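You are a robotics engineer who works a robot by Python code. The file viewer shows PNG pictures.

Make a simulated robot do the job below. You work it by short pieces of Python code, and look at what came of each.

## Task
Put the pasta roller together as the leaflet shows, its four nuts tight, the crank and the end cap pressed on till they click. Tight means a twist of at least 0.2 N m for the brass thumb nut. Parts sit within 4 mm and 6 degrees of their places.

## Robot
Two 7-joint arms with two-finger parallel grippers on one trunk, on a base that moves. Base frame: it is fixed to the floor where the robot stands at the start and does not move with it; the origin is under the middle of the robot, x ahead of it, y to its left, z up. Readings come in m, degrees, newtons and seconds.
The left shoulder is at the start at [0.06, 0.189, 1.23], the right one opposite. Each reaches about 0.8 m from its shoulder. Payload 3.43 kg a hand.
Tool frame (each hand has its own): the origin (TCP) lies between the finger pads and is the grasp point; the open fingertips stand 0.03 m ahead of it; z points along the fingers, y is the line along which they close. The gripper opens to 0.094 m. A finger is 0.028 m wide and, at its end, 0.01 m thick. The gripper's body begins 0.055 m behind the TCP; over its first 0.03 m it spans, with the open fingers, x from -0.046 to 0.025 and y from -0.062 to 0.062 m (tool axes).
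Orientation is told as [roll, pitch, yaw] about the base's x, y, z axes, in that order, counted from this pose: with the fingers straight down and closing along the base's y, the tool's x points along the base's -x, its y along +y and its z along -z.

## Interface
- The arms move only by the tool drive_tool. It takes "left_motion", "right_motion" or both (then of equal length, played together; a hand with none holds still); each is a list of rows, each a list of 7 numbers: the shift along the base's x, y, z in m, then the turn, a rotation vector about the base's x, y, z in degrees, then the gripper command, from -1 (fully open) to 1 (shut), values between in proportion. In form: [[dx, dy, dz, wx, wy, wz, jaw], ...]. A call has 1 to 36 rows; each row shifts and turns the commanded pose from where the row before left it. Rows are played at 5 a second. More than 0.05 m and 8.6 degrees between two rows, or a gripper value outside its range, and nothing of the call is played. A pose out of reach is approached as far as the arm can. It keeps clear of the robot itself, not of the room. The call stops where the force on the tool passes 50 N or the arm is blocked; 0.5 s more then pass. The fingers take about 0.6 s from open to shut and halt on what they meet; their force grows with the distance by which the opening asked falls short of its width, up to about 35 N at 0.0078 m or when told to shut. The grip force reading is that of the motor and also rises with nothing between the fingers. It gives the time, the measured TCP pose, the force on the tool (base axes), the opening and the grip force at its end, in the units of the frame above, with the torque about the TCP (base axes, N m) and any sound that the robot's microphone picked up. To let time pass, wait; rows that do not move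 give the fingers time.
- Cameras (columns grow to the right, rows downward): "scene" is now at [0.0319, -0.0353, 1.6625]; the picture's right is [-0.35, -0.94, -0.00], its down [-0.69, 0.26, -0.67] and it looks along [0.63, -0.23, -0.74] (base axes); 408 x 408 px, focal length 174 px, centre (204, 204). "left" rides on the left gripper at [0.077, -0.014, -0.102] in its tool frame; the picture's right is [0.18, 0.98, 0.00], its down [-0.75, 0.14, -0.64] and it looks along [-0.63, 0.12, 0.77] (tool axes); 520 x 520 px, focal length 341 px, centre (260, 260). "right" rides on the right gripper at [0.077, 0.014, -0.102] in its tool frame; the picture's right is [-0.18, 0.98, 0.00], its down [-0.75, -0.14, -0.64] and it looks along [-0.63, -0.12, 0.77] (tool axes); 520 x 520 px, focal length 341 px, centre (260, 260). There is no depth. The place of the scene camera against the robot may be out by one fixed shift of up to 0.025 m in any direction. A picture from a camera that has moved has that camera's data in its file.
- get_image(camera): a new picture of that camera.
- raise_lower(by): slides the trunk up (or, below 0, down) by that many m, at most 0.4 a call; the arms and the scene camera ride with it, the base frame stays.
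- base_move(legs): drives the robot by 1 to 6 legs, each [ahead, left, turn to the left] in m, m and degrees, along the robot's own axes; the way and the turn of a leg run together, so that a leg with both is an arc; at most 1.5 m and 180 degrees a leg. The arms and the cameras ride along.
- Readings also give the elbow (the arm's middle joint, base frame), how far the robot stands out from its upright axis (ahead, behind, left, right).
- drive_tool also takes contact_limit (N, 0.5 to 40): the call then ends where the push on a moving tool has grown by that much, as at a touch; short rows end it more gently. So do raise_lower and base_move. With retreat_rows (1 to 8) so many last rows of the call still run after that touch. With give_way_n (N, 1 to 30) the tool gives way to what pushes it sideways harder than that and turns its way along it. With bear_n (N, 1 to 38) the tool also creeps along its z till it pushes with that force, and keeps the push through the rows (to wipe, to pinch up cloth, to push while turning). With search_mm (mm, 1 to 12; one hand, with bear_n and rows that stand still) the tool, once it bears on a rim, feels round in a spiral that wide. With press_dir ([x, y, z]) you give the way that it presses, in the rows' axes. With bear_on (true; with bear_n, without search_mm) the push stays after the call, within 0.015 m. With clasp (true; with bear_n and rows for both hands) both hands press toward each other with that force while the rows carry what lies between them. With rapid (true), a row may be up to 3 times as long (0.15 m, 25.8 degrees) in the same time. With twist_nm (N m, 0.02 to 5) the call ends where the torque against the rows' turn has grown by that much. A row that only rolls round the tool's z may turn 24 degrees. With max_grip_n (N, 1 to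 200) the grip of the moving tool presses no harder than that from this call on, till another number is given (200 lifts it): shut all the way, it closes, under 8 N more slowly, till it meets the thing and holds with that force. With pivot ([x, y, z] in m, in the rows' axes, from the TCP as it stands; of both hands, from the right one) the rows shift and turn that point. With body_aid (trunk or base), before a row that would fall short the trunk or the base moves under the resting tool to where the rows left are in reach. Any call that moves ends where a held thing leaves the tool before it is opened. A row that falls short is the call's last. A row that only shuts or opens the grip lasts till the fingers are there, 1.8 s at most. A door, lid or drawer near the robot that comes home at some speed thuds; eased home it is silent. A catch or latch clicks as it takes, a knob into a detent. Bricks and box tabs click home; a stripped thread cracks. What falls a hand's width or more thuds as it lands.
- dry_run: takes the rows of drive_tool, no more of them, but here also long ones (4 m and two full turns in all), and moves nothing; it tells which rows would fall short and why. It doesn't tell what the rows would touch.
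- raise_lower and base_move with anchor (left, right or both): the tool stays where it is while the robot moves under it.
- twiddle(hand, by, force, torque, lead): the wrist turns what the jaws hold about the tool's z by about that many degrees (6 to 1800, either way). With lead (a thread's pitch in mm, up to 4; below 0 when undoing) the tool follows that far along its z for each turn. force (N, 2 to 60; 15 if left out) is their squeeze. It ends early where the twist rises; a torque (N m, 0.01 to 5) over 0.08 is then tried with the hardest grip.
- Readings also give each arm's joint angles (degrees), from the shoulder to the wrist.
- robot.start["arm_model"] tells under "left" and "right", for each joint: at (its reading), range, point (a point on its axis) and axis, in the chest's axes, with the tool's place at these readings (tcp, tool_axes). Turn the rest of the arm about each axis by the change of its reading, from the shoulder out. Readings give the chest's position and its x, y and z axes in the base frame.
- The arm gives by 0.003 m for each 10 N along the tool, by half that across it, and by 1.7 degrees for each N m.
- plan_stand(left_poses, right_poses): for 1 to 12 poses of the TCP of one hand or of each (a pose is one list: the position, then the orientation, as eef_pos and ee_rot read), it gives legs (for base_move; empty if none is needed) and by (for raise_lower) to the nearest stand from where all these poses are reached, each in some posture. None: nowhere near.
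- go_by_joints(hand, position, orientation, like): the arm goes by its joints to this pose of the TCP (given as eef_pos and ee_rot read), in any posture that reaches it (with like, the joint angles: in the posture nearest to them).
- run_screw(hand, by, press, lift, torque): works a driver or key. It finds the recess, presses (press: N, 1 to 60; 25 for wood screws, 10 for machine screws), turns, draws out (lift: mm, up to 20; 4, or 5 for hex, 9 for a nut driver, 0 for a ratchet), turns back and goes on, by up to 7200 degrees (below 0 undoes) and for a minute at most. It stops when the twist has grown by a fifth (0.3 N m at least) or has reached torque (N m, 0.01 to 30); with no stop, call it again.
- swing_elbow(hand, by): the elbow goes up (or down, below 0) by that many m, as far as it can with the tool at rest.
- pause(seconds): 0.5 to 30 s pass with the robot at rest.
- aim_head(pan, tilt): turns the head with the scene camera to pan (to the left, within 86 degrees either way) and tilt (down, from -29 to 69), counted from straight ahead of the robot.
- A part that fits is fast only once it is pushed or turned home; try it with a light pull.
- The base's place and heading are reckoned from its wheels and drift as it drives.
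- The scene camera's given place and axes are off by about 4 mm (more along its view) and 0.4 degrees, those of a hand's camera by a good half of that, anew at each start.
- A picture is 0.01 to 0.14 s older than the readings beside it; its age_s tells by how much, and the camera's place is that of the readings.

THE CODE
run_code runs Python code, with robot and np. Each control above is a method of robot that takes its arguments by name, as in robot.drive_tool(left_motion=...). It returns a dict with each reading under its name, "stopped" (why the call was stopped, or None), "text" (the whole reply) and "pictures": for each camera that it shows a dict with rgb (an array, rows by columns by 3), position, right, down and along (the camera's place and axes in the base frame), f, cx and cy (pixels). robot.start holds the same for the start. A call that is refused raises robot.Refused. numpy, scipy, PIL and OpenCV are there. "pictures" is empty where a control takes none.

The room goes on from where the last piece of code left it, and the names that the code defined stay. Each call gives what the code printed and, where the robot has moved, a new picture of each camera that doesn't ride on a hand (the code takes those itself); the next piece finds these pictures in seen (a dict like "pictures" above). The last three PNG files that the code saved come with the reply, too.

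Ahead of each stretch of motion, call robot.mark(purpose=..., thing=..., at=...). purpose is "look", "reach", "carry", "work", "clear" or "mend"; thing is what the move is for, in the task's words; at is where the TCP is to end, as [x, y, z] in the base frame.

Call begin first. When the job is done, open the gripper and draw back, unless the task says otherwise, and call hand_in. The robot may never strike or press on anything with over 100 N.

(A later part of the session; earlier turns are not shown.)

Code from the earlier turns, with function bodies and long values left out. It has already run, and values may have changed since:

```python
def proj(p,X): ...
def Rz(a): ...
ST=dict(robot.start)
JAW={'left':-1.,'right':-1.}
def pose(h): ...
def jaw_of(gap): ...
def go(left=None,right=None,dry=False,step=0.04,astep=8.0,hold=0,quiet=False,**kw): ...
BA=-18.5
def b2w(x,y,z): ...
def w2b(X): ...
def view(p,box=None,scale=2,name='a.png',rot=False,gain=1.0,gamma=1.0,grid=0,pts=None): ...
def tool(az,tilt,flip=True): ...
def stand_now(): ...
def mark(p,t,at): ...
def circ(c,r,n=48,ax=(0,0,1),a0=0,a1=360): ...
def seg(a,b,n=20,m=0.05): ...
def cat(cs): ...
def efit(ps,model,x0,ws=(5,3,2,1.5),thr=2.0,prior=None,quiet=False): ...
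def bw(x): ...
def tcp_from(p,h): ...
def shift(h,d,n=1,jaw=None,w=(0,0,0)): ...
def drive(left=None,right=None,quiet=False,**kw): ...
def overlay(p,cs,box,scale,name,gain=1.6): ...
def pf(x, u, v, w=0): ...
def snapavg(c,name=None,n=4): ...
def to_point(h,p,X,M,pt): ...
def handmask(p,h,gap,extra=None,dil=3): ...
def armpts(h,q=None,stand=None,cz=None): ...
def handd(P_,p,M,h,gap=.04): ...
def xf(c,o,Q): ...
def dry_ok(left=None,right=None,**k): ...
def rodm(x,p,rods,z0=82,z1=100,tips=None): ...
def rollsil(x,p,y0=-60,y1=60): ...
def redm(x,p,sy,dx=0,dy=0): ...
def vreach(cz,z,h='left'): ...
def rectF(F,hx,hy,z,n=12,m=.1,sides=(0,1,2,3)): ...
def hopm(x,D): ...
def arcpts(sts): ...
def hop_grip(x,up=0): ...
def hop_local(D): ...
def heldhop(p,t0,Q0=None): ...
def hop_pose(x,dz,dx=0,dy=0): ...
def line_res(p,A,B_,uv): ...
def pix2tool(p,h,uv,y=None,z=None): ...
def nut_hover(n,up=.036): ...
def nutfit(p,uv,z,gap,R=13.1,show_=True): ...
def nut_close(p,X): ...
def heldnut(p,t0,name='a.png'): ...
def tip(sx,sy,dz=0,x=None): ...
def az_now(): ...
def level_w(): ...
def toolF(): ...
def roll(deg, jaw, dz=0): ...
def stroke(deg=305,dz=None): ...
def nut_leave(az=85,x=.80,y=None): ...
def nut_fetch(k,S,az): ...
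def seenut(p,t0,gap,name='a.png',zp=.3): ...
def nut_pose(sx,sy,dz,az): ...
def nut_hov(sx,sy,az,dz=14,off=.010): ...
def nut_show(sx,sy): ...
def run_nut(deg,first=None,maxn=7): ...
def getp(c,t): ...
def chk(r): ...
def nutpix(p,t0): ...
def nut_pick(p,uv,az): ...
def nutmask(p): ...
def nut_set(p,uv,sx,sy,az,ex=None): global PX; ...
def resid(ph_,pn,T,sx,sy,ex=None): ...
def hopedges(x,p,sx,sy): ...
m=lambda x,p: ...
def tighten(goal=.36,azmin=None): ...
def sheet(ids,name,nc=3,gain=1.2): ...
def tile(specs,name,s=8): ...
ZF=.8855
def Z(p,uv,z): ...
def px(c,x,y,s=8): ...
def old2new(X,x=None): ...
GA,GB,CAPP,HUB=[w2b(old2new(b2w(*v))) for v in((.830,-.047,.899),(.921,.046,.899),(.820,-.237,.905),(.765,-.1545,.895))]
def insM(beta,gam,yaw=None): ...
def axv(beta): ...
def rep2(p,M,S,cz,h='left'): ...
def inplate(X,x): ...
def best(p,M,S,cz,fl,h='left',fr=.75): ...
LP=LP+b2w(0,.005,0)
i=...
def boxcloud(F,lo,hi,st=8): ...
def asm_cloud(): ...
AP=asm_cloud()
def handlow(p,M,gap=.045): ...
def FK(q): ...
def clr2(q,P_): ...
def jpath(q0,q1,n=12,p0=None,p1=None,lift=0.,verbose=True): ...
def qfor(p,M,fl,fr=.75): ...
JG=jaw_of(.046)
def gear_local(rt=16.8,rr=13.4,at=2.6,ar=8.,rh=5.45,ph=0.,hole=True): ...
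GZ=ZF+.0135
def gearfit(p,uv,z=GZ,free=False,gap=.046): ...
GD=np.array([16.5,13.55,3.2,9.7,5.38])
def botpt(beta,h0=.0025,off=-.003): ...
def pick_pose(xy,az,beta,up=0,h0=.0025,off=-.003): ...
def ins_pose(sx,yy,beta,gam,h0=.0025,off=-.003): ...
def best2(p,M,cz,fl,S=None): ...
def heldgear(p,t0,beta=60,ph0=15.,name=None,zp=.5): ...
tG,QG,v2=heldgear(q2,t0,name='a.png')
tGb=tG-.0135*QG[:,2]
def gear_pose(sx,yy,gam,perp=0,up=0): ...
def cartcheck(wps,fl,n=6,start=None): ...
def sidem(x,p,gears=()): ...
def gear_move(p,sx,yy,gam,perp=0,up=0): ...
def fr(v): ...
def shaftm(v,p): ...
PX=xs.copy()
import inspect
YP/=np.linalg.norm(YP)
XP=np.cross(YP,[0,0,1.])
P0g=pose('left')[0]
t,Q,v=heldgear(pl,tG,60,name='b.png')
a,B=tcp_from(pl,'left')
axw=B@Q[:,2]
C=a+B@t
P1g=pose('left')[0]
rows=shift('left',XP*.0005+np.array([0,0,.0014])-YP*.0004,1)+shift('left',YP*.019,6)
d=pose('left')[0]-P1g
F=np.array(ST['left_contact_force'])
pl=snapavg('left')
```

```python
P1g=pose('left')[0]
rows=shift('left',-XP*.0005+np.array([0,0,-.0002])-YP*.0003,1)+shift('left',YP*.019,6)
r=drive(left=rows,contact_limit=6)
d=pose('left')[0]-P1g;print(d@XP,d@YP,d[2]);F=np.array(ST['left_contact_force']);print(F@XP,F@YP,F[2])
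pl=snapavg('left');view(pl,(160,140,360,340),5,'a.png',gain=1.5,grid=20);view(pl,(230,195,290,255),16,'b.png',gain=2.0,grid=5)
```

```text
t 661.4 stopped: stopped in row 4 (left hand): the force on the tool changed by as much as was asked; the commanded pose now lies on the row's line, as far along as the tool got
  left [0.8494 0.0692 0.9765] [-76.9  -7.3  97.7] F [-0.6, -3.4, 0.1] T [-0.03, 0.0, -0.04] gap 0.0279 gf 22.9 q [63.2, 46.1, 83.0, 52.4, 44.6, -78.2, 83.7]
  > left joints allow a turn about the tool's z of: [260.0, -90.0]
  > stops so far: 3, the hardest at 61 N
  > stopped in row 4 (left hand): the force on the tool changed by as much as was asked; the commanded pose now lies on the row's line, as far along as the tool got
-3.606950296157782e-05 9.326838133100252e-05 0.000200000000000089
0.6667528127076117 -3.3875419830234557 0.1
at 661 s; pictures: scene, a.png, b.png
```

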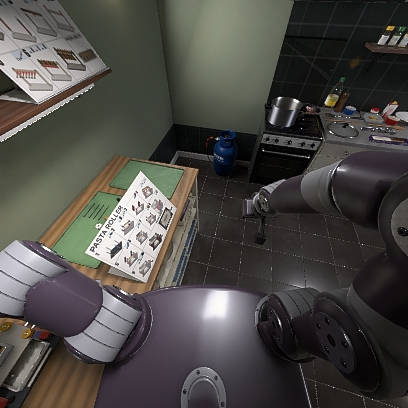

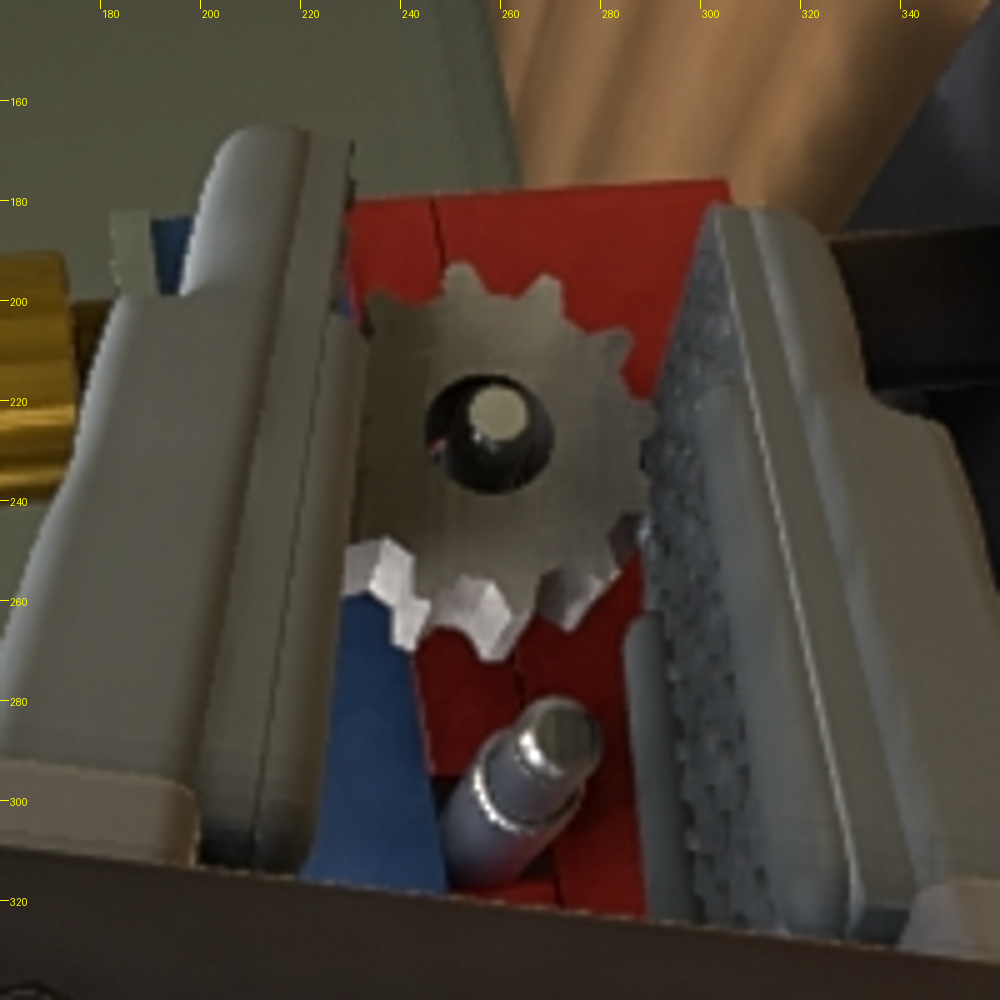

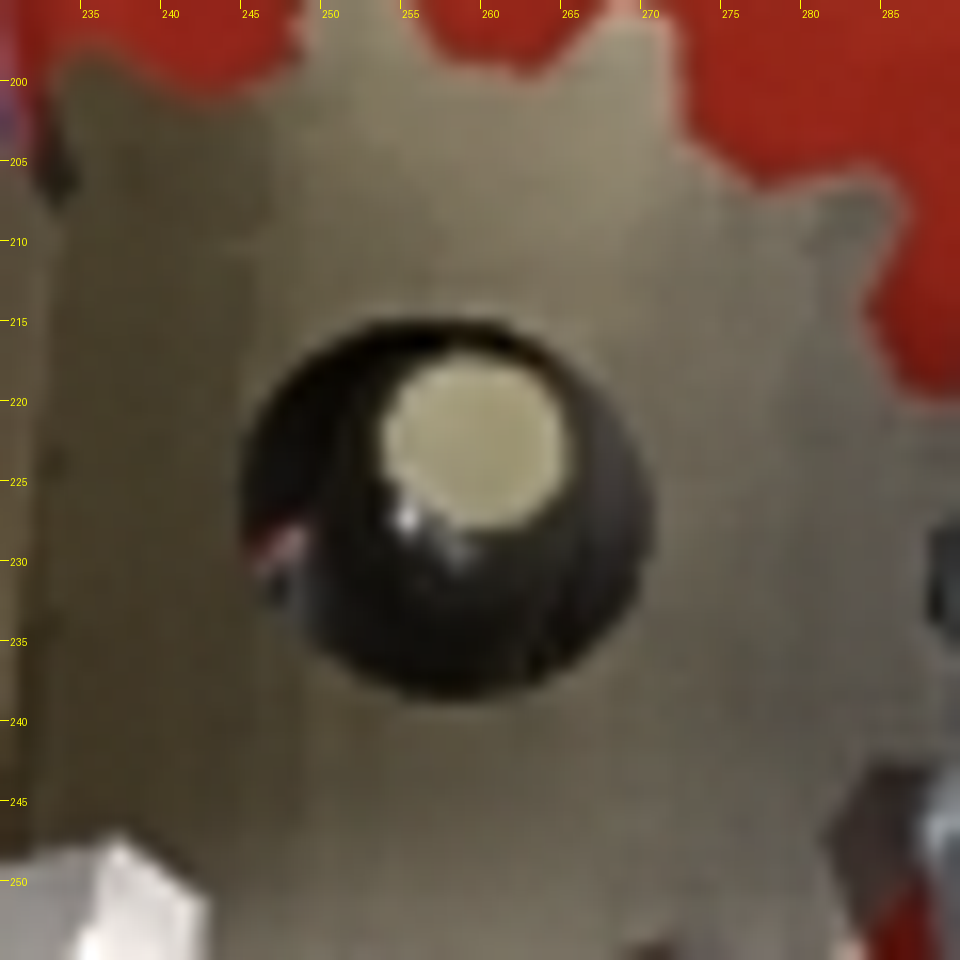

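```python
P1g=pose('left')[0];pl0=pl
mark('work','gear on the rear shaft',P1g+YP*.014)
r=drive(left=shift('left',[0,0,0],3),bear_n=8,search_mm=2,press_dir=[float(x) for x in YP])
d=pose('left')[0]-P1g;print(d@XP,d@YP,d[2]);F=np.array(ST['left_contact_force']);print(F@XP,F@YP,F[2])
pl=snapavg('left');view(pl,None,2,'a.png',gain=1.5,grid=20);view(pl,(200,170,320,300),8,'b.png',gain=1.8,grid=10)
```

```text
t 668.3 stopped: stopped in row 3 (left hand): it sank and bears again, or is held from two sides; the commanded pose is now the measured one
  left [0.8558 0.0813 0.9731] [-76.2  -8.6  98.7] F [-0.9, -3.8, 0.1] T [0.02, 0.02, -0.04] gap 0.0279 gf 22.2 q [66.0, 46.1, 82.5, 52.7, 43.1, -77.4, 82.1]
  > left joints allow a turn about the tool's z of: [260.0, -90.0]
  > the left tool went since the first touch: [0.0072, 0.0133, -0.0013]
  > stops so far: 3, the hardest at 61 N
  > stopped in row 3 (left hand): it sank and bears again, or is held from two sides; the commanded pose is now the measured one
0.0016047665468331635 0.013593922330591882 -0.0034000000000000696
0.5312256805609192 -3.868824017232185 0.1
at 668 s; pictures: scene, a.png, b.png
```

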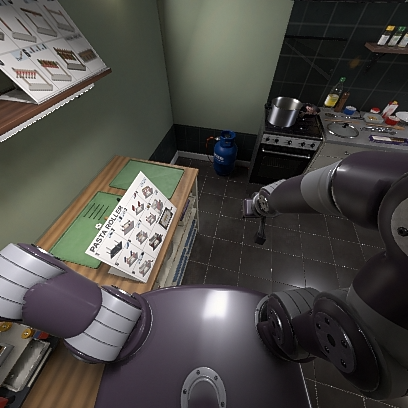

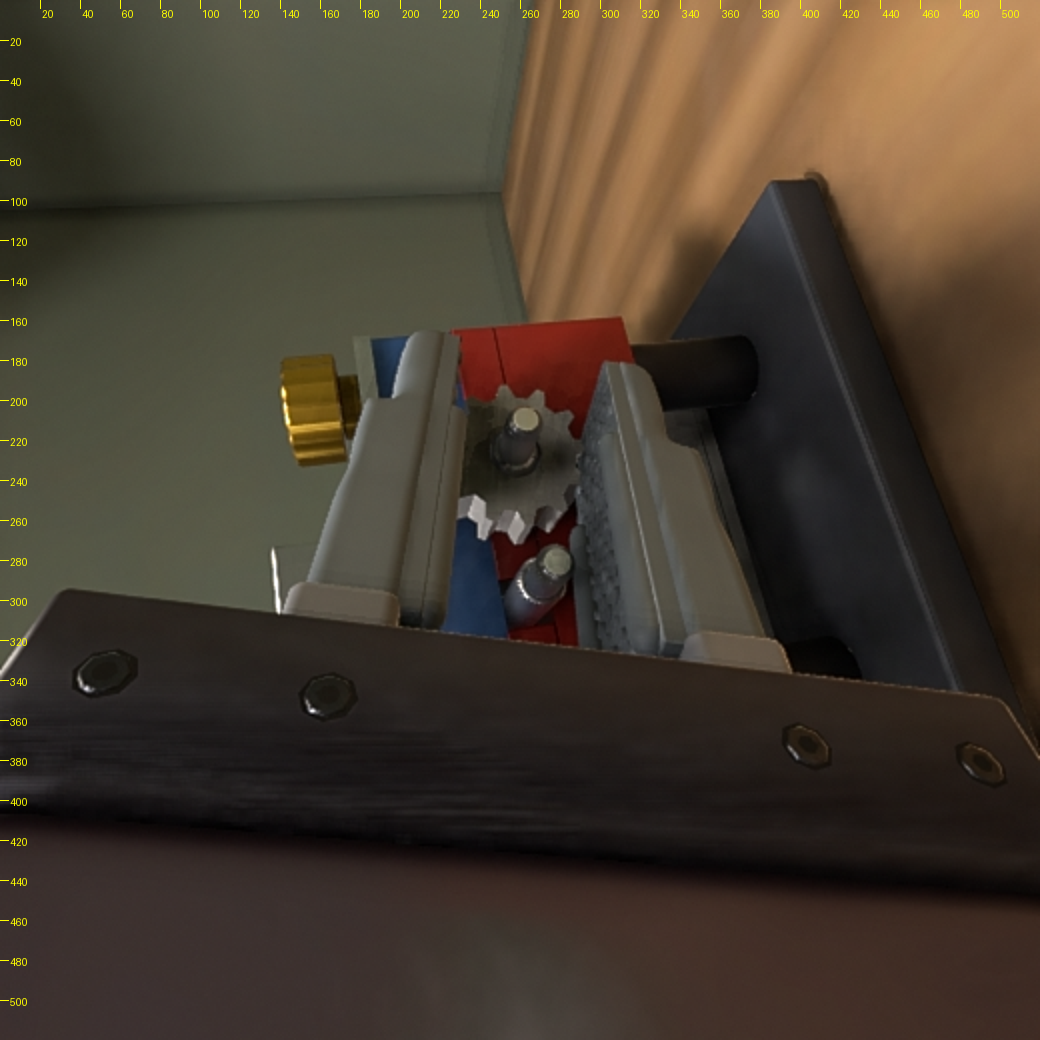

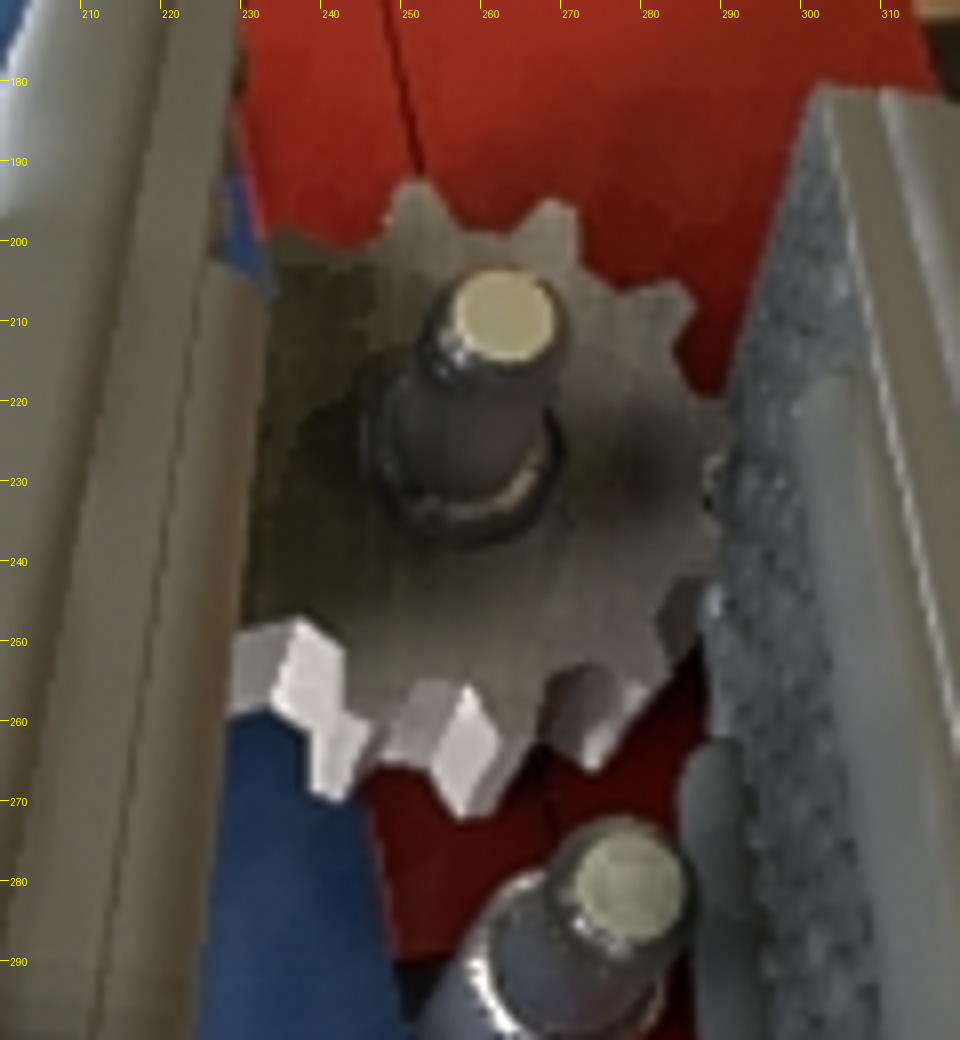

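```python
def sidem2(x,p):
    F=lambda u,v,w:pf(x,u,v,w);cs=[];ax=F(0,1,0)-F(0,0,0)
    for s_ in(-1,1): cs+=[circ(F(s_*15,-127,74),.0027,20,ax=ax)]
    cs+=[seg(F(-54,-95.6,40),F(54,-95.6,40),30,0),seg(F(-54,-95.6,80),F(54,-95.6,80),30,0),seg(F(56,-95.6,42),F(56,-95.6,98),20,0),seg(F(-72,-119.8,0),F(72,-119.8,0),30,0),seg(F(75,-119.8,0),F(75,-60,0),20,0)]
    return cat(cs)
overlay(pl,sidem2(PX,pl),(130,60,520,350),2.8,'a.png',1.5)
t,Q,v=heldgear(pl,tG,60);a,B=tcp_from(pl,'left')
def toplate(X,x=None):
    x=PX if x is None else x
    return Rz(-x[2])@(np.r_[w2b(X)[:2],X[2]]*1000-np.array([x[0],x[1],x[3]]))
print(toplate(a+B@t),toplate(a+B@(t-Q[:,2]*.0135)))
print(w2b(a), stand_now())
```

```text
fit [ 0.67 -0.25 -1.16  0.93 -1.66 15.96] n 94 / 138 inl 84 med 0.19
[  16.5968 -105.0938   75.389 ] [ 16.867  -91.6001  75.7009]
[0.786  0.3504 0.9749] (np.float64(0.1773981101958384), np.float64(0.3393242851594109), -79.9)
at 668 s; pictures: a.png
```

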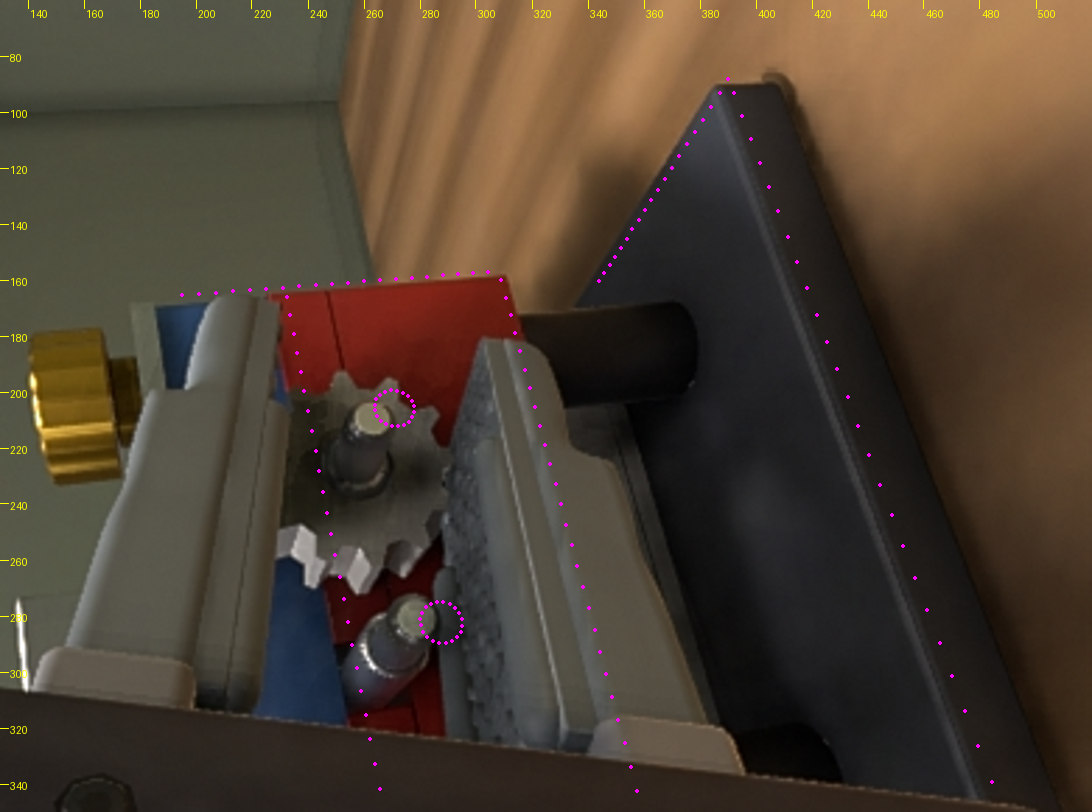

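```python
def sidem3(x,p):
    F=lambda u,v,w:pf(x,u,v,w);cs=[];ax=F(0,1,0)-F(0,0,0)
    cs+=[circ(F(-15,-x[4],74),.0027,20,ax=ax),circ(F(15,-x[5],74),.0027,20,ax=ax)]
    cs+=[seg(F(20,-95.6,40),F(54,-95.6,40),20,0),seg(F(-40,-95.6,80),F(54,-95.6,80),30,0),seg(F(56,-95.6,42),F(56,-95.6,98),20,0),seg(F(-72,-119.8,0),F(72,-119.8,0),30,0),seg(F(75,-119.8,0),F(75,-70,0),20,0),seg(F(-40,-95.6,74),F(54,-95.6,74),30,0)]
    return cat(cs)
for p_,nm in((pl0,'a.png'),(pl,'b.png')):
    handmask(p_,'left',.033,dil=1)
    x=efit(p_,sidem3,[790.5,475,-2.64,896,127,127],ws=(5,3,2,1.5),prior=[0,0,.3,0,.1,.1])
    overlay(p_,sidem3(x,p_),(130,60,520,350),2.8,nm,1.5)
print(toplate(a+B@t,x),toplate(a+B@(t-Q[:,2]*.0135),x))
```

```text
fit [790.61 474.22  -2.22 894.31 128.72 125.04] n 120 / 190 inl 91 med 0.23
   fit [790.27 474.42  -2.39 896.62 126.24 124.81] n 119 / 190 inl 80 med 0.27
[  15.6513 -108.0279   73.343 ] [ 15.9814 -94.5356  73.6549]
at 668 s; pictures: a.png, b.png
```

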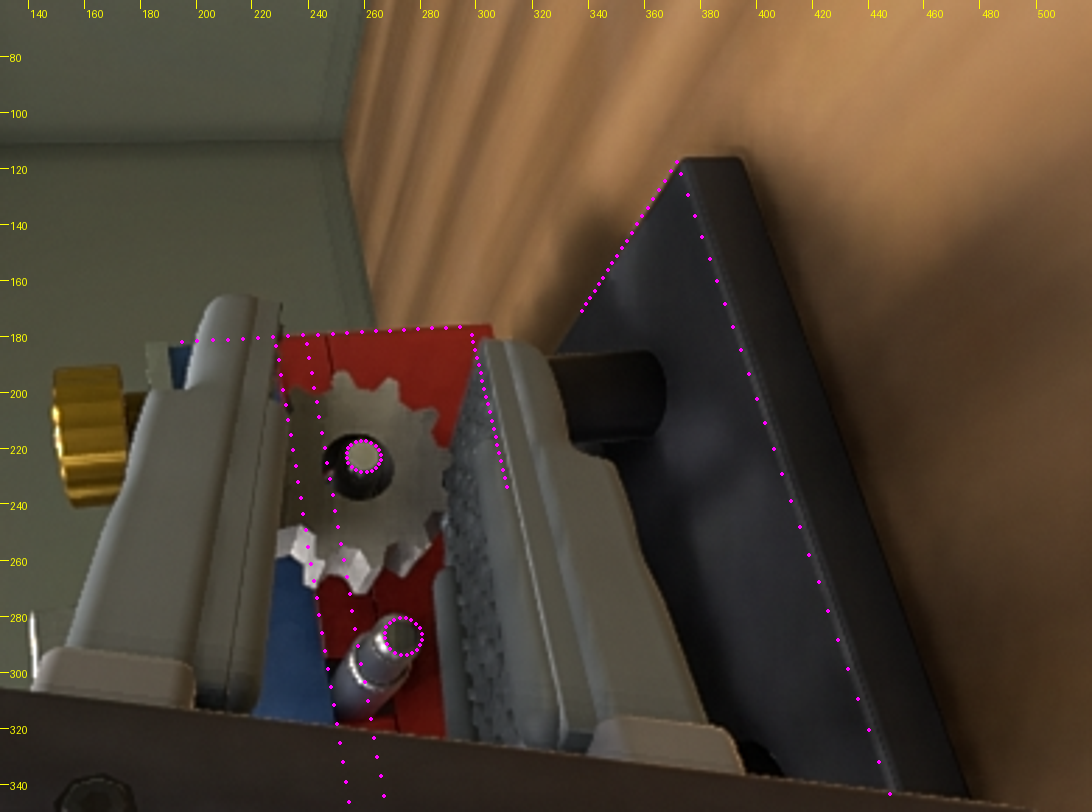

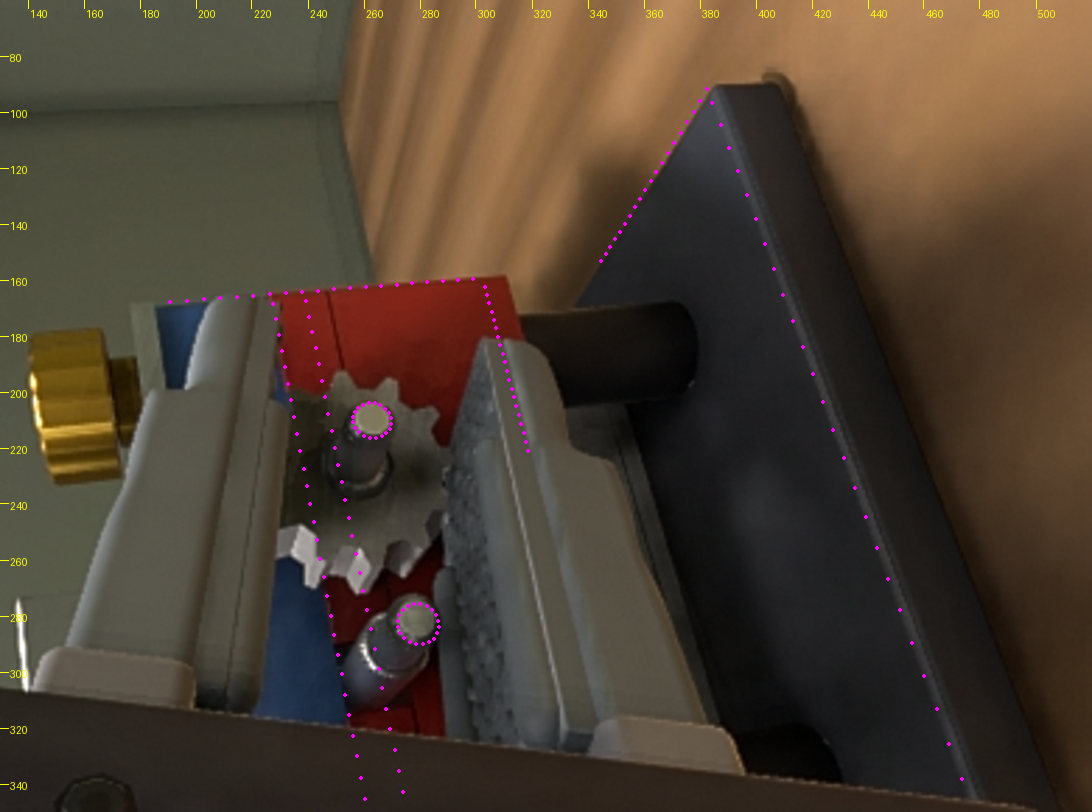

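```python
PX=np.array([790.4,474.3,-2.4,895.6])
S0=stand_now();cz=ST['chest position'][2]
for dy in(0,-.05,-.1,-.15):
  for az in(-34,-64,-94,-124):
    S=(S0[0]+dy*.03,S0[1]+dy,S0[2]);p,M=pick_pose(GA,az,60,0)
    print(dy,az,[best2(p,M,cz+dz,fl,S) for dz in(0,) for fl in(True,False)],'hand-leaf %.3f'%min(handd(LP,p,M,'left').values()))
for yy in(135,110,96):
    for gam in(0,30,60):
        p,M=gear_pose(-1,yy,gam);print(yy,gam,best2(p,M,cz,True),'hand-leaf %.3f asm %s low %.3f'%(min(handd(LP,p,M,'left').values()),{k:round(float(v),3) for k,v in handd(AP,p,M,'left',.028).items()},handlow(p,M)))
```

```text
0 -34 [([(-0.032, 3), (-0.036, 2), (-0.034, 1)], [36, 67, 70, 12, 17, -30, 170]), ([(-0.029, 2), (-0.032, 2), (-0.034, 1)], [36, 68, 73, 6, -162, 28, -11])] hand-leaf 0.033
0 -64 [([(-0.0, 18), (0.022, 9), (0.039, 3)], [50, 77, 34, 48, -45, -44, -163]), ([(-0.0, 17), (0.022, 11), (0.039, 7)], [50, 77, 34, 48, 135, 44, 17])] hand-leaf 0.064
0 -94 [([(0.004, 14), (0.013, 25), (0.021, 4)], [58, 100, 11, 27, -99, -56, -130]), None] hand-leaf 0.113
0 -124 [None, None] hand-leaf 0.132
-0.05 -34 [None, None] hand-leaf 0.033
-0.05 -64 [([(0.009, 16), (0.031, 7), (0.048, 1)], [57, 73, 39, 51, -49, -48, -165]), ([(0.009, 12), (0.034, 6), (0.051, 2)], [57, 74, 36, 54, 131, 49, 14])] hand-leaf 0.064
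-0.05 -94 [([(-0.0, 15), (0.021, 33), (0.031, 2)], [63, 94, 15, 35, -99, -59, -138]), None] hand-leaf 0.113
-0.05 -124 [None, None] hand-leaf 0.132
-0.1 -34 [None, None] hand-leaf 0.033
-0.1 -64 [([(0.009, 17), (0.033, 7), (0.05, 1)], [64, 68, 48, 48, -56, -50, -165]), ([(0.009, 9), (0.033, 5), (0.05, 1)], [64, 68, 48, 48, 124, 50, 15])] hand-leaf 0.064
-0.1 -94 [([(0.004, 18), (0.029, 30), (0.041, 8)], [69, 90, 19, 38, -102, -62, -142]), None] hand-leaf 0.113
-0.1 -124 [None, None] hand-leaf 0.132
-0.15 -34 [None, None] hand-leaf 0.033
-0.15 -64 [([(0.011, 17), (0.032, 9), (0.049, 2)], [71, 65, 54, 44, -64, -52, -163]), ([(0.008, 6), (0.029, 4), (0.043, 1)], [71, 65, 57, 42, 115, 51, 18])] hand-leaf 0.064
-0.15 -94 [([(0.007, 18), (0.032, 28), (0.048, 24)], [75, 88, 22, 38, -106, -64, -144]), None] hand-leaf 0.113
-0.15 -124 [None, None] hand-leaf 0.132
135 0 ([(0.011, 20), (-0.011, 14), (-0.016, 10)], [54, 77, 43, 79, 55, -101, 105]) hand-leaf 0.096 asm {'fing': 0.014, 'body': 0.046, 'cam': 0.149} low 0.908
135 30 ([(0.02, 27), (0.017, 41), (0.012, 25)], [56, 57, 41, 97, 50, -74, 87]) hand-leaf 0.111 asm {'fing': 0.013, 'body': 0.063, 'cam': 0.148} low 0.933
135 60 ([(0.03, 25), (0.03, 52), (0.03, 31)], [61, 42, 43, 93, 68, -41, 46]) hand-leaf 0.101 asm {'fing': 0.012, 'body': 0.06, 'cam': 0.148} low 0.938
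110 0 ([(0.031, 18), (0.018, 11), (0.016, 6)], [60, 77, 42, 81, 49, -104, 106]) hand-leaf 0.117 asm {'fing': 0.009, 'body': 0.031, 'cam': 0.126} low 0.908
110 30 ([(0.044, 27), (0.042, 38), (0.039, 3)], [62, 61, 36, 102, 44, -77, 89]) hand-leaf 0.121 asm {'fing': 0.006, 'body': 0.042, 'cam': 0.125} low 0.933
110 60 ([(0.052, 27), (0.052, 48), (0.052, 3)], [66, 45, 37, 99, 60, -42, 50]) hand-leaf 0.120 asm {'fing': 0.0, 'body': 0.039, 'cam': 0.125} low 0.938
96 0 ([(0.044, 16), (0.035, 9), (0.035, 4)], [64, 80, 37, 86, 46, -106, 106]) hand-leaf 0.129 asm {'fing': 0.003, 'body': 0.025, 'cam': 0.114} low 0.908
96 30 ([(0.058, 28), (0.057, 36), (0.055, 9)], [65, 61, 35, 103, 41, -79, 88]) hand-leaf 0.127 asm {'fing': 0.002, 'body': 0.034, 'cam': 0.113} low 0.933
96 60 ([(0.065, 26), (0.065, 52), (0.065, 28)], [68, 42, 42, 95, 58, -41, 49]) hand-leaf 0.131 asm {'fing': 0.0, 'body': 0.03, 'cam': 0.112} low 0.938
at 668 s; pictures: none, as the robot has not moved
```

```python
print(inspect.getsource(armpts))
for dz in(-.1,-.05,0,.05,.1):
    o=[]
    for gam in(15,30,37):
        p,M=gear_pose(-1,131,gam);o.append(best2(p,M,cz+dz,True))
    print(dz,o)
    for az in(-64,-79,-94):
        p,M=pick_pose(GA,az,60,0);print('    pick',az,best2(p,M,cz+dz,True))
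b=w2b(LP);print(b.min(0),b.max(0))
i=np.argsort(-b[:,1]-b[:,2])[:3];print(b[i])
```

```text
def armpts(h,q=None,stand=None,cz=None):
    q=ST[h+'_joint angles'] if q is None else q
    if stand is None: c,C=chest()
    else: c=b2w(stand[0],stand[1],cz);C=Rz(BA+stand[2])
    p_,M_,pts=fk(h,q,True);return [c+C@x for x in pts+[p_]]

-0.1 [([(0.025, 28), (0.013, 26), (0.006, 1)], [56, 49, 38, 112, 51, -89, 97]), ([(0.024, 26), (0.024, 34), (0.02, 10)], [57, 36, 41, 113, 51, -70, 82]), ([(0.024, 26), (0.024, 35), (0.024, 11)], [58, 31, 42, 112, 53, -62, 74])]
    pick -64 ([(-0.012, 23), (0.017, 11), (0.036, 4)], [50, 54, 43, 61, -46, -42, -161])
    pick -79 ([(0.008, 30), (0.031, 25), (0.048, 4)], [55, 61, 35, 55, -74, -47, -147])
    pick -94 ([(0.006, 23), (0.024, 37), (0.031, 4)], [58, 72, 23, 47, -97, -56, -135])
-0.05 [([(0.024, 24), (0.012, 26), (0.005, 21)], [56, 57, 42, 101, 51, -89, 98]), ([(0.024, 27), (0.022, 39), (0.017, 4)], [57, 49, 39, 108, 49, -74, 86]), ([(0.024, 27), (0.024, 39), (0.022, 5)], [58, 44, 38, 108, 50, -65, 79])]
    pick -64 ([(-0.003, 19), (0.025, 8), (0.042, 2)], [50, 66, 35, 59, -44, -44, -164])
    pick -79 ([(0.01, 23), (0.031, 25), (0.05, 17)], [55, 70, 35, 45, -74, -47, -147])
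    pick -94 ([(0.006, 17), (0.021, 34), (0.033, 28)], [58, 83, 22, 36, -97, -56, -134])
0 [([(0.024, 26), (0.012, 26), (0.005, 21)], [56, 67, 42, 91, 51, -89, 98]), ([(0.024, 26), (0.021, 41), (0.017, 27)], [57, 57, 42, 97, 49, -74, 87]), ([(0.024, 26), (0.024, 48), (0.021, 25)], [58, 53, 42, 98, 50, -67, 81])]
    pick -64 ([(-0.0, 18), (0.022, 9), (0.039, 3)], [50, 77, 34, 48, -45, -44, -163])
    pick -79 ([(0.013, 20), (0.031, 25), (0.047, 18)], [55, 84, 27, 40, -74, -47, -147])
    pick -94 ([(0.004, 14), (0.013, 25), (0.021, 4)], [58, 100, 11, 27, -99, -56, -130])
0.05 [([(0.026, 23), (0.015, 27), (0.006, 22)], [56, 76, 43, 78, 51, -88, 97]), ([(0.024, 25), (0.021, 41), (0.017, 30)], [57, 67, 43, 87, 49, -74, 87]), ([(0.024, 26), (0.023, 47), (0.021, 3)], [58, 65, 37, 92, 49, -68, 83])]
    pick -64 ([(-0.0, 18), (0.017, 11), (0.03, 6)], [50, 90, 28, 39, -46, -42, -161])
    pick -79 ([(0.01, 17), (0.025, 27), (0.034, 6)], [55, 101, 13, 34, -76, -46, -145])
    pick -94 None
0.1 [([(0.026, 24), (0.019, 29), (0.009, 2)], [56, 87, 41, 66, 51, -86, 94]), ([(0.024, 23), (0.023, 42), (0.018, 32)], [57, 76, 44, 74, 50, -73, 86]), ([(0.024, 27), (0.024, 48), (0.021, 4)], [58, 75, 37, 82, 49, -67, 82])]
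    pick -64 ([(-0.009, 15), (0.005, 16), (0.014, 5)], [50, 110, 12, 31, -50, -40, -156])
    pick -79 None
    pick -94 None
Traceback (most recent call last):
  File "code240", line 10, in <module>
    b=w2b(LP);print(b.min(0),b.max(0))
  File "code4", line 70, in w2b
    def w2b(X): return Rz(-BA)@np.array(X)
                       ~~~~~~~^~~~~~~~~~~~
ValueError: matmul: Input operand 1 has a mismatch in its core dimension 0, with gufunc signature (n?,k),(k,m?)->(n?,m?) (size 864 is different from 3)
at 668 s; pictures: none, as the robot has not moved
```

```python
t,Q,v=heldgear(pl,tG,60);a,B=tcp_from(pl,'left');QB=B@Q
def phase(Qw): 
    d=Qw[:,0];return np.degrees(np.arctan2(d[2],d@XP))%30
print('rear gear phase',phase(QB))
for az in(-64,-72,-79,-86):
    M=tool(az,60,True);Qt=M.T@Rz(BA+11)
    print(az,[(g,round((phase(insM(60,g)@Qt)+phase(QB))%30,1)) for g in(10,15,22,30)],best2(*pick_pose(GA,az,60,0),cz,False))
p0,M0=pose('left');q0=np.array(ST['left_joint angles'])
ph,Mh=pick_pose(GA,-79,60,.06);qh=qfor(ph,Mh,False);print(qh.round())
pa=p0-YP*.012-M0[:,2]*.035;qa=qfor(pa,M0,True);print(qa.round(),clr2(qa,LP),toplate(pa+M0@tGb))
qb=[65,40,42,74,72,-42,68]
print(w2b(FK(qb)[0]))
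o1=jpath(qa,qb,5);o2=jpath(qb,qh,10)
```

```text
   fit [ 0.67 -0.25 -1.16  0.93 -1.66 15.96] n 94 / 138 inl 84 med 0.19
rear gear phase 29.580530649585196
-64 [(10, np.float64(4.6)), (15, np.float64(29.6)), (22, np.float64(22.6)), (30, np.float64(14.6))] ([(-0.0, 17), (0.022, 11), (0.039, 7)], [50, 77, 34, 48, 135, 44, 17])
-72 [(10, np.float64(12.6)), (15, np.float64(7.6)), (22, np.float64(0.6)), (30, np.float64(22.6))] ([(0.01, 13), (0.031, 10), (0.046, 2)], [53, 81, 29, 47, 120, 45, 24])
-79 [(10, np.float64(19.6)), (15, np.float64(14.6)), (22, np.float64(7.6)), (30, np.float64(29.6))] ([(0.013, 10), (0.031, 8), (0.047, 7)], [55, 84, 27, 40, 106, 47, 33])
-86 [(10, np.float64(26.6)), (15, np.float64(21.6)), (22, np.float64(14.6)), (30, np.float64(6.6))] ([(0.013, 5), (0.03, 5), (0.042, 4)], [56, 90, 21, 35, 94, 50, 40])
[ 55.  68.  36.  47. 106.  47.  33.]
[ 56.  68.  37.  96.  51. -89.  98.] 0.011422403415122677 [ -14.2696 -127.264    81.3713]
[0.8984 0.3072 1.062 ]
  0.20 [0.784 0.325 0.988] arm-leaf 0.015 hand-leaf 0.129 hand-asm 0.006 arm-asm 0.100 low 0.942
  0.40 [0.81  0.328 0.999] arm-leaf 0.027 hand-leaf 0.151 hand-asm 0.000 arm-asm 0.095 low 0.957
  0.60 [0.838 0.326 1.013] arm-leaf 0.049 hand-leaf 0.162 hand-asm 0.020 arm-asm 0.103 low 0.970
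  0.80 [0.867 0.319 1.034] arm-leaf 0.077 hand-leaf 0.165 hand-asm 0.043 arm-asm 0.121 low 0.990
  1.00 [0.898 0.307 1.062] arm-leaf 0.112 hand-leaf 0.168 hand-asm 0.077 arm-asm 0.141 low 1.017
  0.10 [0.895 0.276 1.029] arm-leaf 0.112 hand-leaf 0.161 hand-asm 0.095 arm-asm 0.143 low 0.984
  0.20 [0.891 0.241 1.001] arm-leaf 0.112 hand-leaf 0.157 hand-asm 0.100 arm-asm 0.150 low 0.956
  0.30 [0.884 0.203 0.978] arm-leaf 0.111 hand-leaf 0.154 hand-asm 0.115 arm-asm 0.157 low 0.934
  0.40 [0.877 0.163 0.96 ] arm-leaf 0.107 hand-leaf 0.153 hand-asm 0.138 arm-asm 0.166 low 0.918
  0.50 [0.868 0.123 0.948] arm-leaf 0.103 hand-leaf 0.150 hand-asm 0.159 arm-asm 0.178 low 0.908
  0.60 [0.859 0.083 0.942] arm-leaf 0.099 hand-leaf 0.135 hand-asm 0.175 arm-asm 0.193 low 0.904
  0.70 [0.85  0.044 0.942] arm-leaf 0.094 hand-leaf 0.127 hand-asm 0.192 arm-asm 0.202 low 0.906
  0.80 [0.84  0.007 0.947] arm-leaf 0.089 hand-leaf 0.122 hand-asm 0.213 arm-asm 0.204 low 0.914
  0.90 [ 0.83  -0.026  0.958] arm-leaf 0.082 hand-leaf 0.119 hand-asm 0.236 arm-asm 0.206 low 0.928
  1.00 [ 0.82  -0.055  0.973] arm-leaf 0.074 hand-leaf 0.116 hand-asm 0.260 arm-asm 0.208 low 0.946
at 668 s; pictures: none, as the robot has not moved
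```

```python
pa=p0-YP*.038;qa=qfor(pa,M0,True);print(qa.round(),clr2(qa,LP))
pb,Mb=FK(qb)
o1=jpath(qa,qb,4,p0=pa,verbose=True);o2=jpath(qb,qh,8,p1=ph,lift=.05,verbose=True)
j1=jaw_of(.0345)
wps=[(pa,M0,j1)]+[(p,M,j1) for p,M in o1]+[(p,M,JG) for p,M in o2[:-1]]+[(ph,Mh,JG)]
JAW['left']=j1
r=go(left=wps,dry=True,step=.045,astep=8.4)
JAW['left']=1.
```

```text
[ 57.  65.  43.  85.  51. -84.  91.] 0.009986842454706088
  0.25 [0.813 0.319 0.988] arm-leaf 0.021 hand-leaf 0.146 hand-asm 0.011 arm-asm 0.092 low 0.944
  0.50 [0.841 0.322 1.007] arm-leaf 0.044 hand-leaf 0.167 hand-asm 0.025 arm-asm 0.098 low 0.964
  0.75 [0.869 0.318 1.03 ] arm-leaf 0.075 hand-leaf 0.168 hand-asm 0.045 arm-asm 0.119 low 0.987
  1.00 [0.898 0.307 1.062] arm-leaf 0.112 hand-leaf 0.168 hand-asm 0.077 arm-asm 0.141 low 1.017
  0.12 [0.894 0.268 1.041] arm-leaf 0.112 hand-leaf 0.152 hand-asm 0.105 arm-asm 0.145 low 0.996
  0.25 [0.887 0.223 1.024] arm-leaf 0.112 hand-leaf 0.140 hand-asm 0.122 arm-asm 0.154 low 0.980
  0.38 [0.879 0.174 1.01 ] arm-leaf 0.108 hand-leaf 0.131 hand-asm 0.144 arm-asm 0.164 low 0.968
  0.50 [0.868 0.124 0.999] arm-leaf 0.103 hand-leaf 0.129 hand-asm 0.175 arm-asm 0.178 low 0.958
  0.62 [0.857 0.074 0.988] arm-leaf 0.098 hand-leaf 0.134 hand-asm 0.199 arm-asm 0.196 low 0.951
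  0.75 [0.845 0.027 0.98 ] arm-leaf 0.091 hand-leaf 0.139 hand-asm 0.212 arm-asm 0.203 low 0.946
  0.88 [ 0.833 -0.016  0.975] arm-leaf 0.084 hand-leaf 0.129 hand-asm 0.232 arm-asm 0.205 low 0.944
  1.00 [ 0.82  -0.052  0.974] arm-leaf 0.074 hand-leaf 0.116 hand-asm 0.257 arm-asm 0.208 low 0.947
22 rows; every row is in reach
at 668 s; pictures: scene
```

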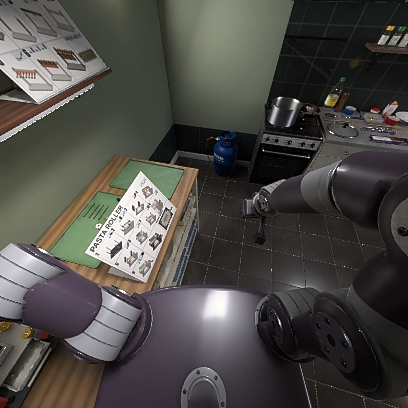

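```python
mark('clear','gear on the rear shaft',pa)
r=chk(drive(left=shift('left',[0,0,0],3,jaw=j1)+shift('left',-YP*.012,1,jaw=j1)+shift('left',-YP*.026,2,jaw=j1)))
print(clr2(ST['left_joint angles'],LP))
pl=snapavg('left');view(pl,(130,100,430,400),3.4,'a.png',gain=1.5,grid=20)
```

```text
t 670.6 stopped: None
  left [0.8418 0.0472 0.9724] [-76.2  -8.8  98.8] F [-0.5, -0.3, 0.0] T [0.01, -0.02, -0.02] gap 0.0355 gf 0.1 q [57.6, 47.3, 80.8, 52.0, 51.9, -76.4, 81.1]
  > left joints allow a turn about the tool's z of: [260.0, -90.0]
  > stops so far: 3, the hardest at 61 N
0.022268199074339197
at 671 s; pictures: scene, a.png
```

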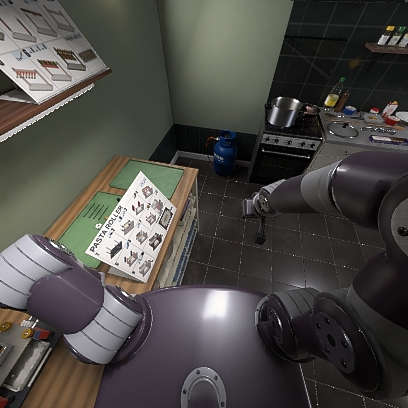

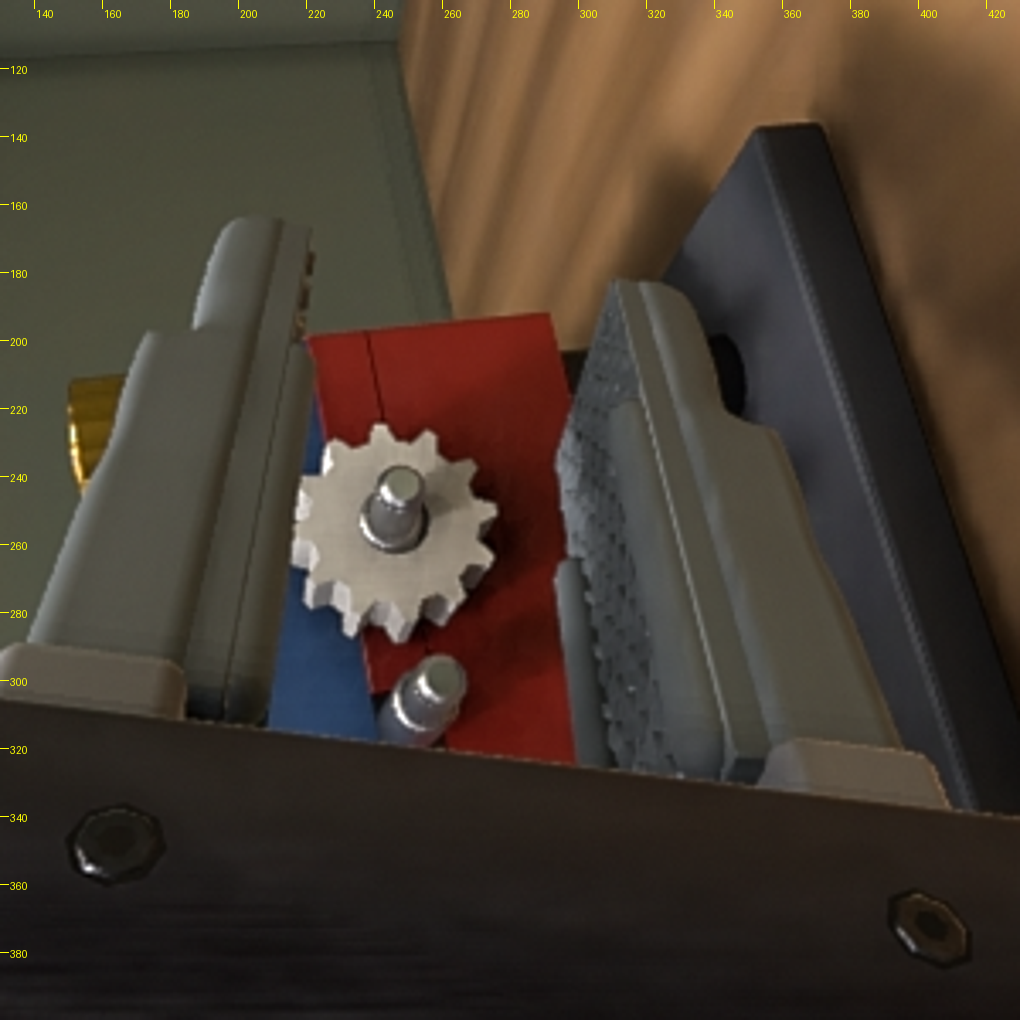

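```python
pl_g1=pl
pa,Ma=pose('left');qa=np.array(ST['left_joint angles'])
o1=jpath(qa,qb,4,p0=pa,verbose=True);o2=jpath(qb,qh,8,p1=ph,lift=.05,verbose=False)
wps=[(p,M,j1) for p,M in o1]+[(p,M,JG) for p,M in o2[:-1]]+[(ph,Mh,JG)]
assert dry_ok(left=wps,step=.045,astep=8.4)
mark('reach','second gear',ph)
r=chk(go(left=wps,step=.045,astep=8.4))
print(clr2(ST['left_joint angles'],LP))
pl=snapavg('left');view(pl,None,2,'a.png',gain=1.2,grid=20,pts=[b2w(GA[0],GA[1],GZ)])
```

```text
0.25 [0.817 0.315 0.986] arm-leaf 0.021 hand-leaf 0.145 hand-asm 0.018 arm-asm 0.091 low 0.943
  0.50 [0.848 0.315 1.006] arm-leaf 0.042 hand-leaf 0.169 hand-asm 0.035 arm-asm 0.100 low 0.963
  0.75 [0.874 0.312 1.031] arm-leaf 0.076 hand-leaf 0.169 hand-asm 0.053 arm-asm 0.122 low 0.987
  1.00 [0.898 0.305 1.062] arm-leaf 0.111 hand-leaf 0.166 hand-asm 0.078 arm-asm 0.143 low 1.017
20 rows; every row is in reach
t 675.1 stopped: None
  left [ 0.7619 -0.3111  0.9761] [ 0.3 60.2 83. ] F [-0.4, -0.8, 0.0] T [0.0, 0.01, 0.01] gap 0.0458 gf 0.0 q [55.3, 73.0, 21.6, 60.1, 109.5, 48.1, 27.7]
  > left joints allow a turn about the tool's z of: [220.0, -140.0]
  > stops so far: 3, the hardest at 61 N
0.08562050367843146
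at 675 s; pictures: scene, a.png
```

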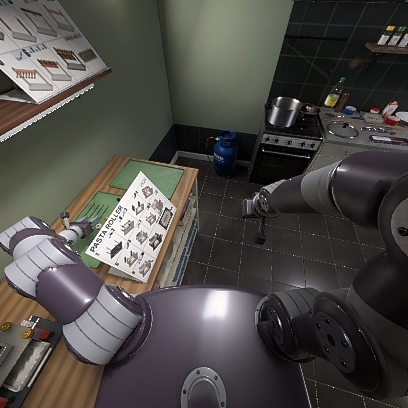

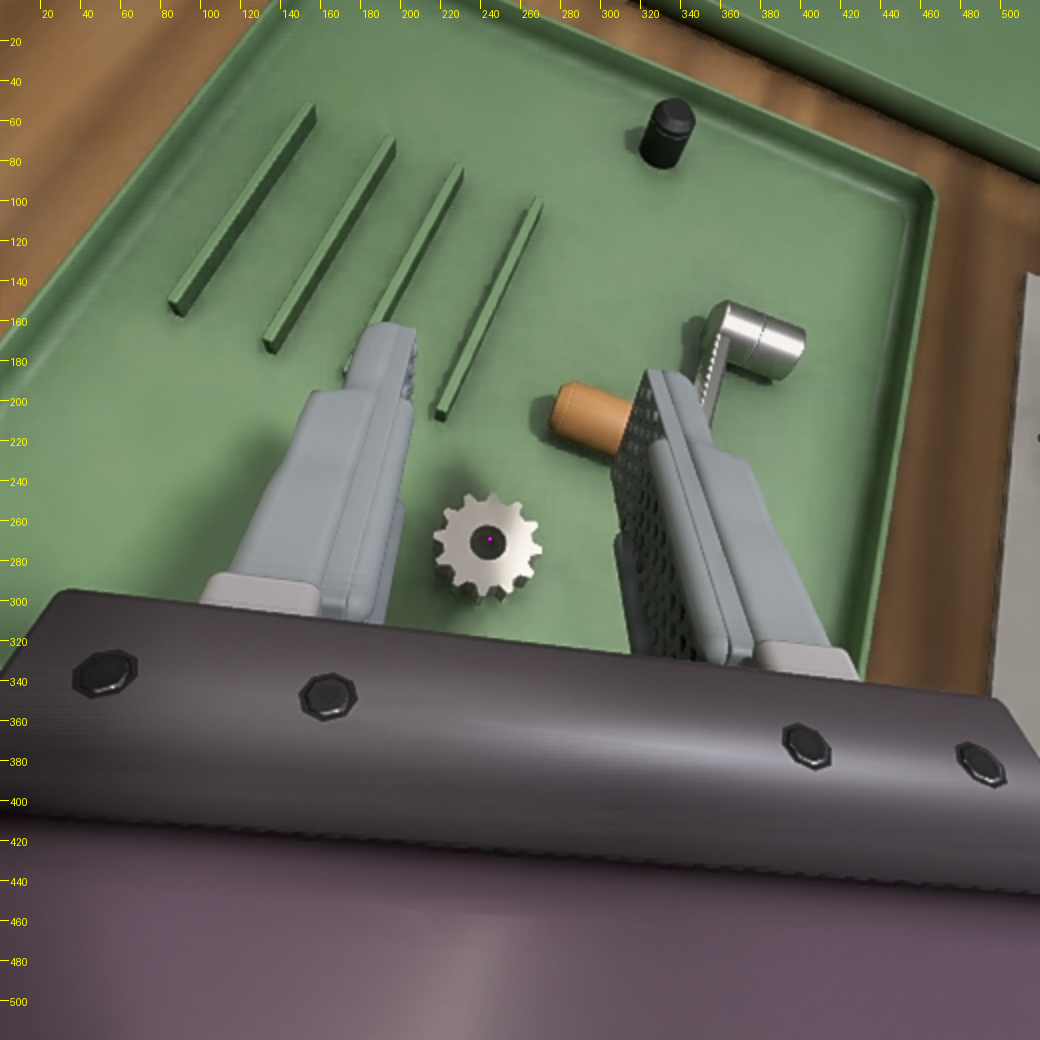

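```python
pl_tray=pl
x,m=gearfit(pl,(244,271));print(x,GZ)
overlay(pl,m,(200,230,290,320),10,'a.png',1.0)
X=b2w(x[0]/1000,x[1]/1000,ZF)
d,w=to_point('left',pl,X,tool(-79,60,True),botpt(60));print(d,w)
# check of the scale (height) from the gear's size
m2=lambda v,p:xf(gear_local(*GD),bw([v[0],v[1],v[3]]),Rz(BA+v[2]))
efit(pl,m2,np.r_[x,GZ*1000],ws=(1.5,1.2))
```

```text
fit [822.56 -66.47  11.02] n 138 / 138 inl 138 med 0.07
[822.5634 -66.4736  11.0177] 0.8989999999999999
[-0.001   0.0017 -0.0607] [-0.0079 -0.036  -0.2816]
   fit [822.55 -66.78  11.03 898.07] n 138 / 138 inl 138 med 0.06
at 675 s; pictures: a.png
```

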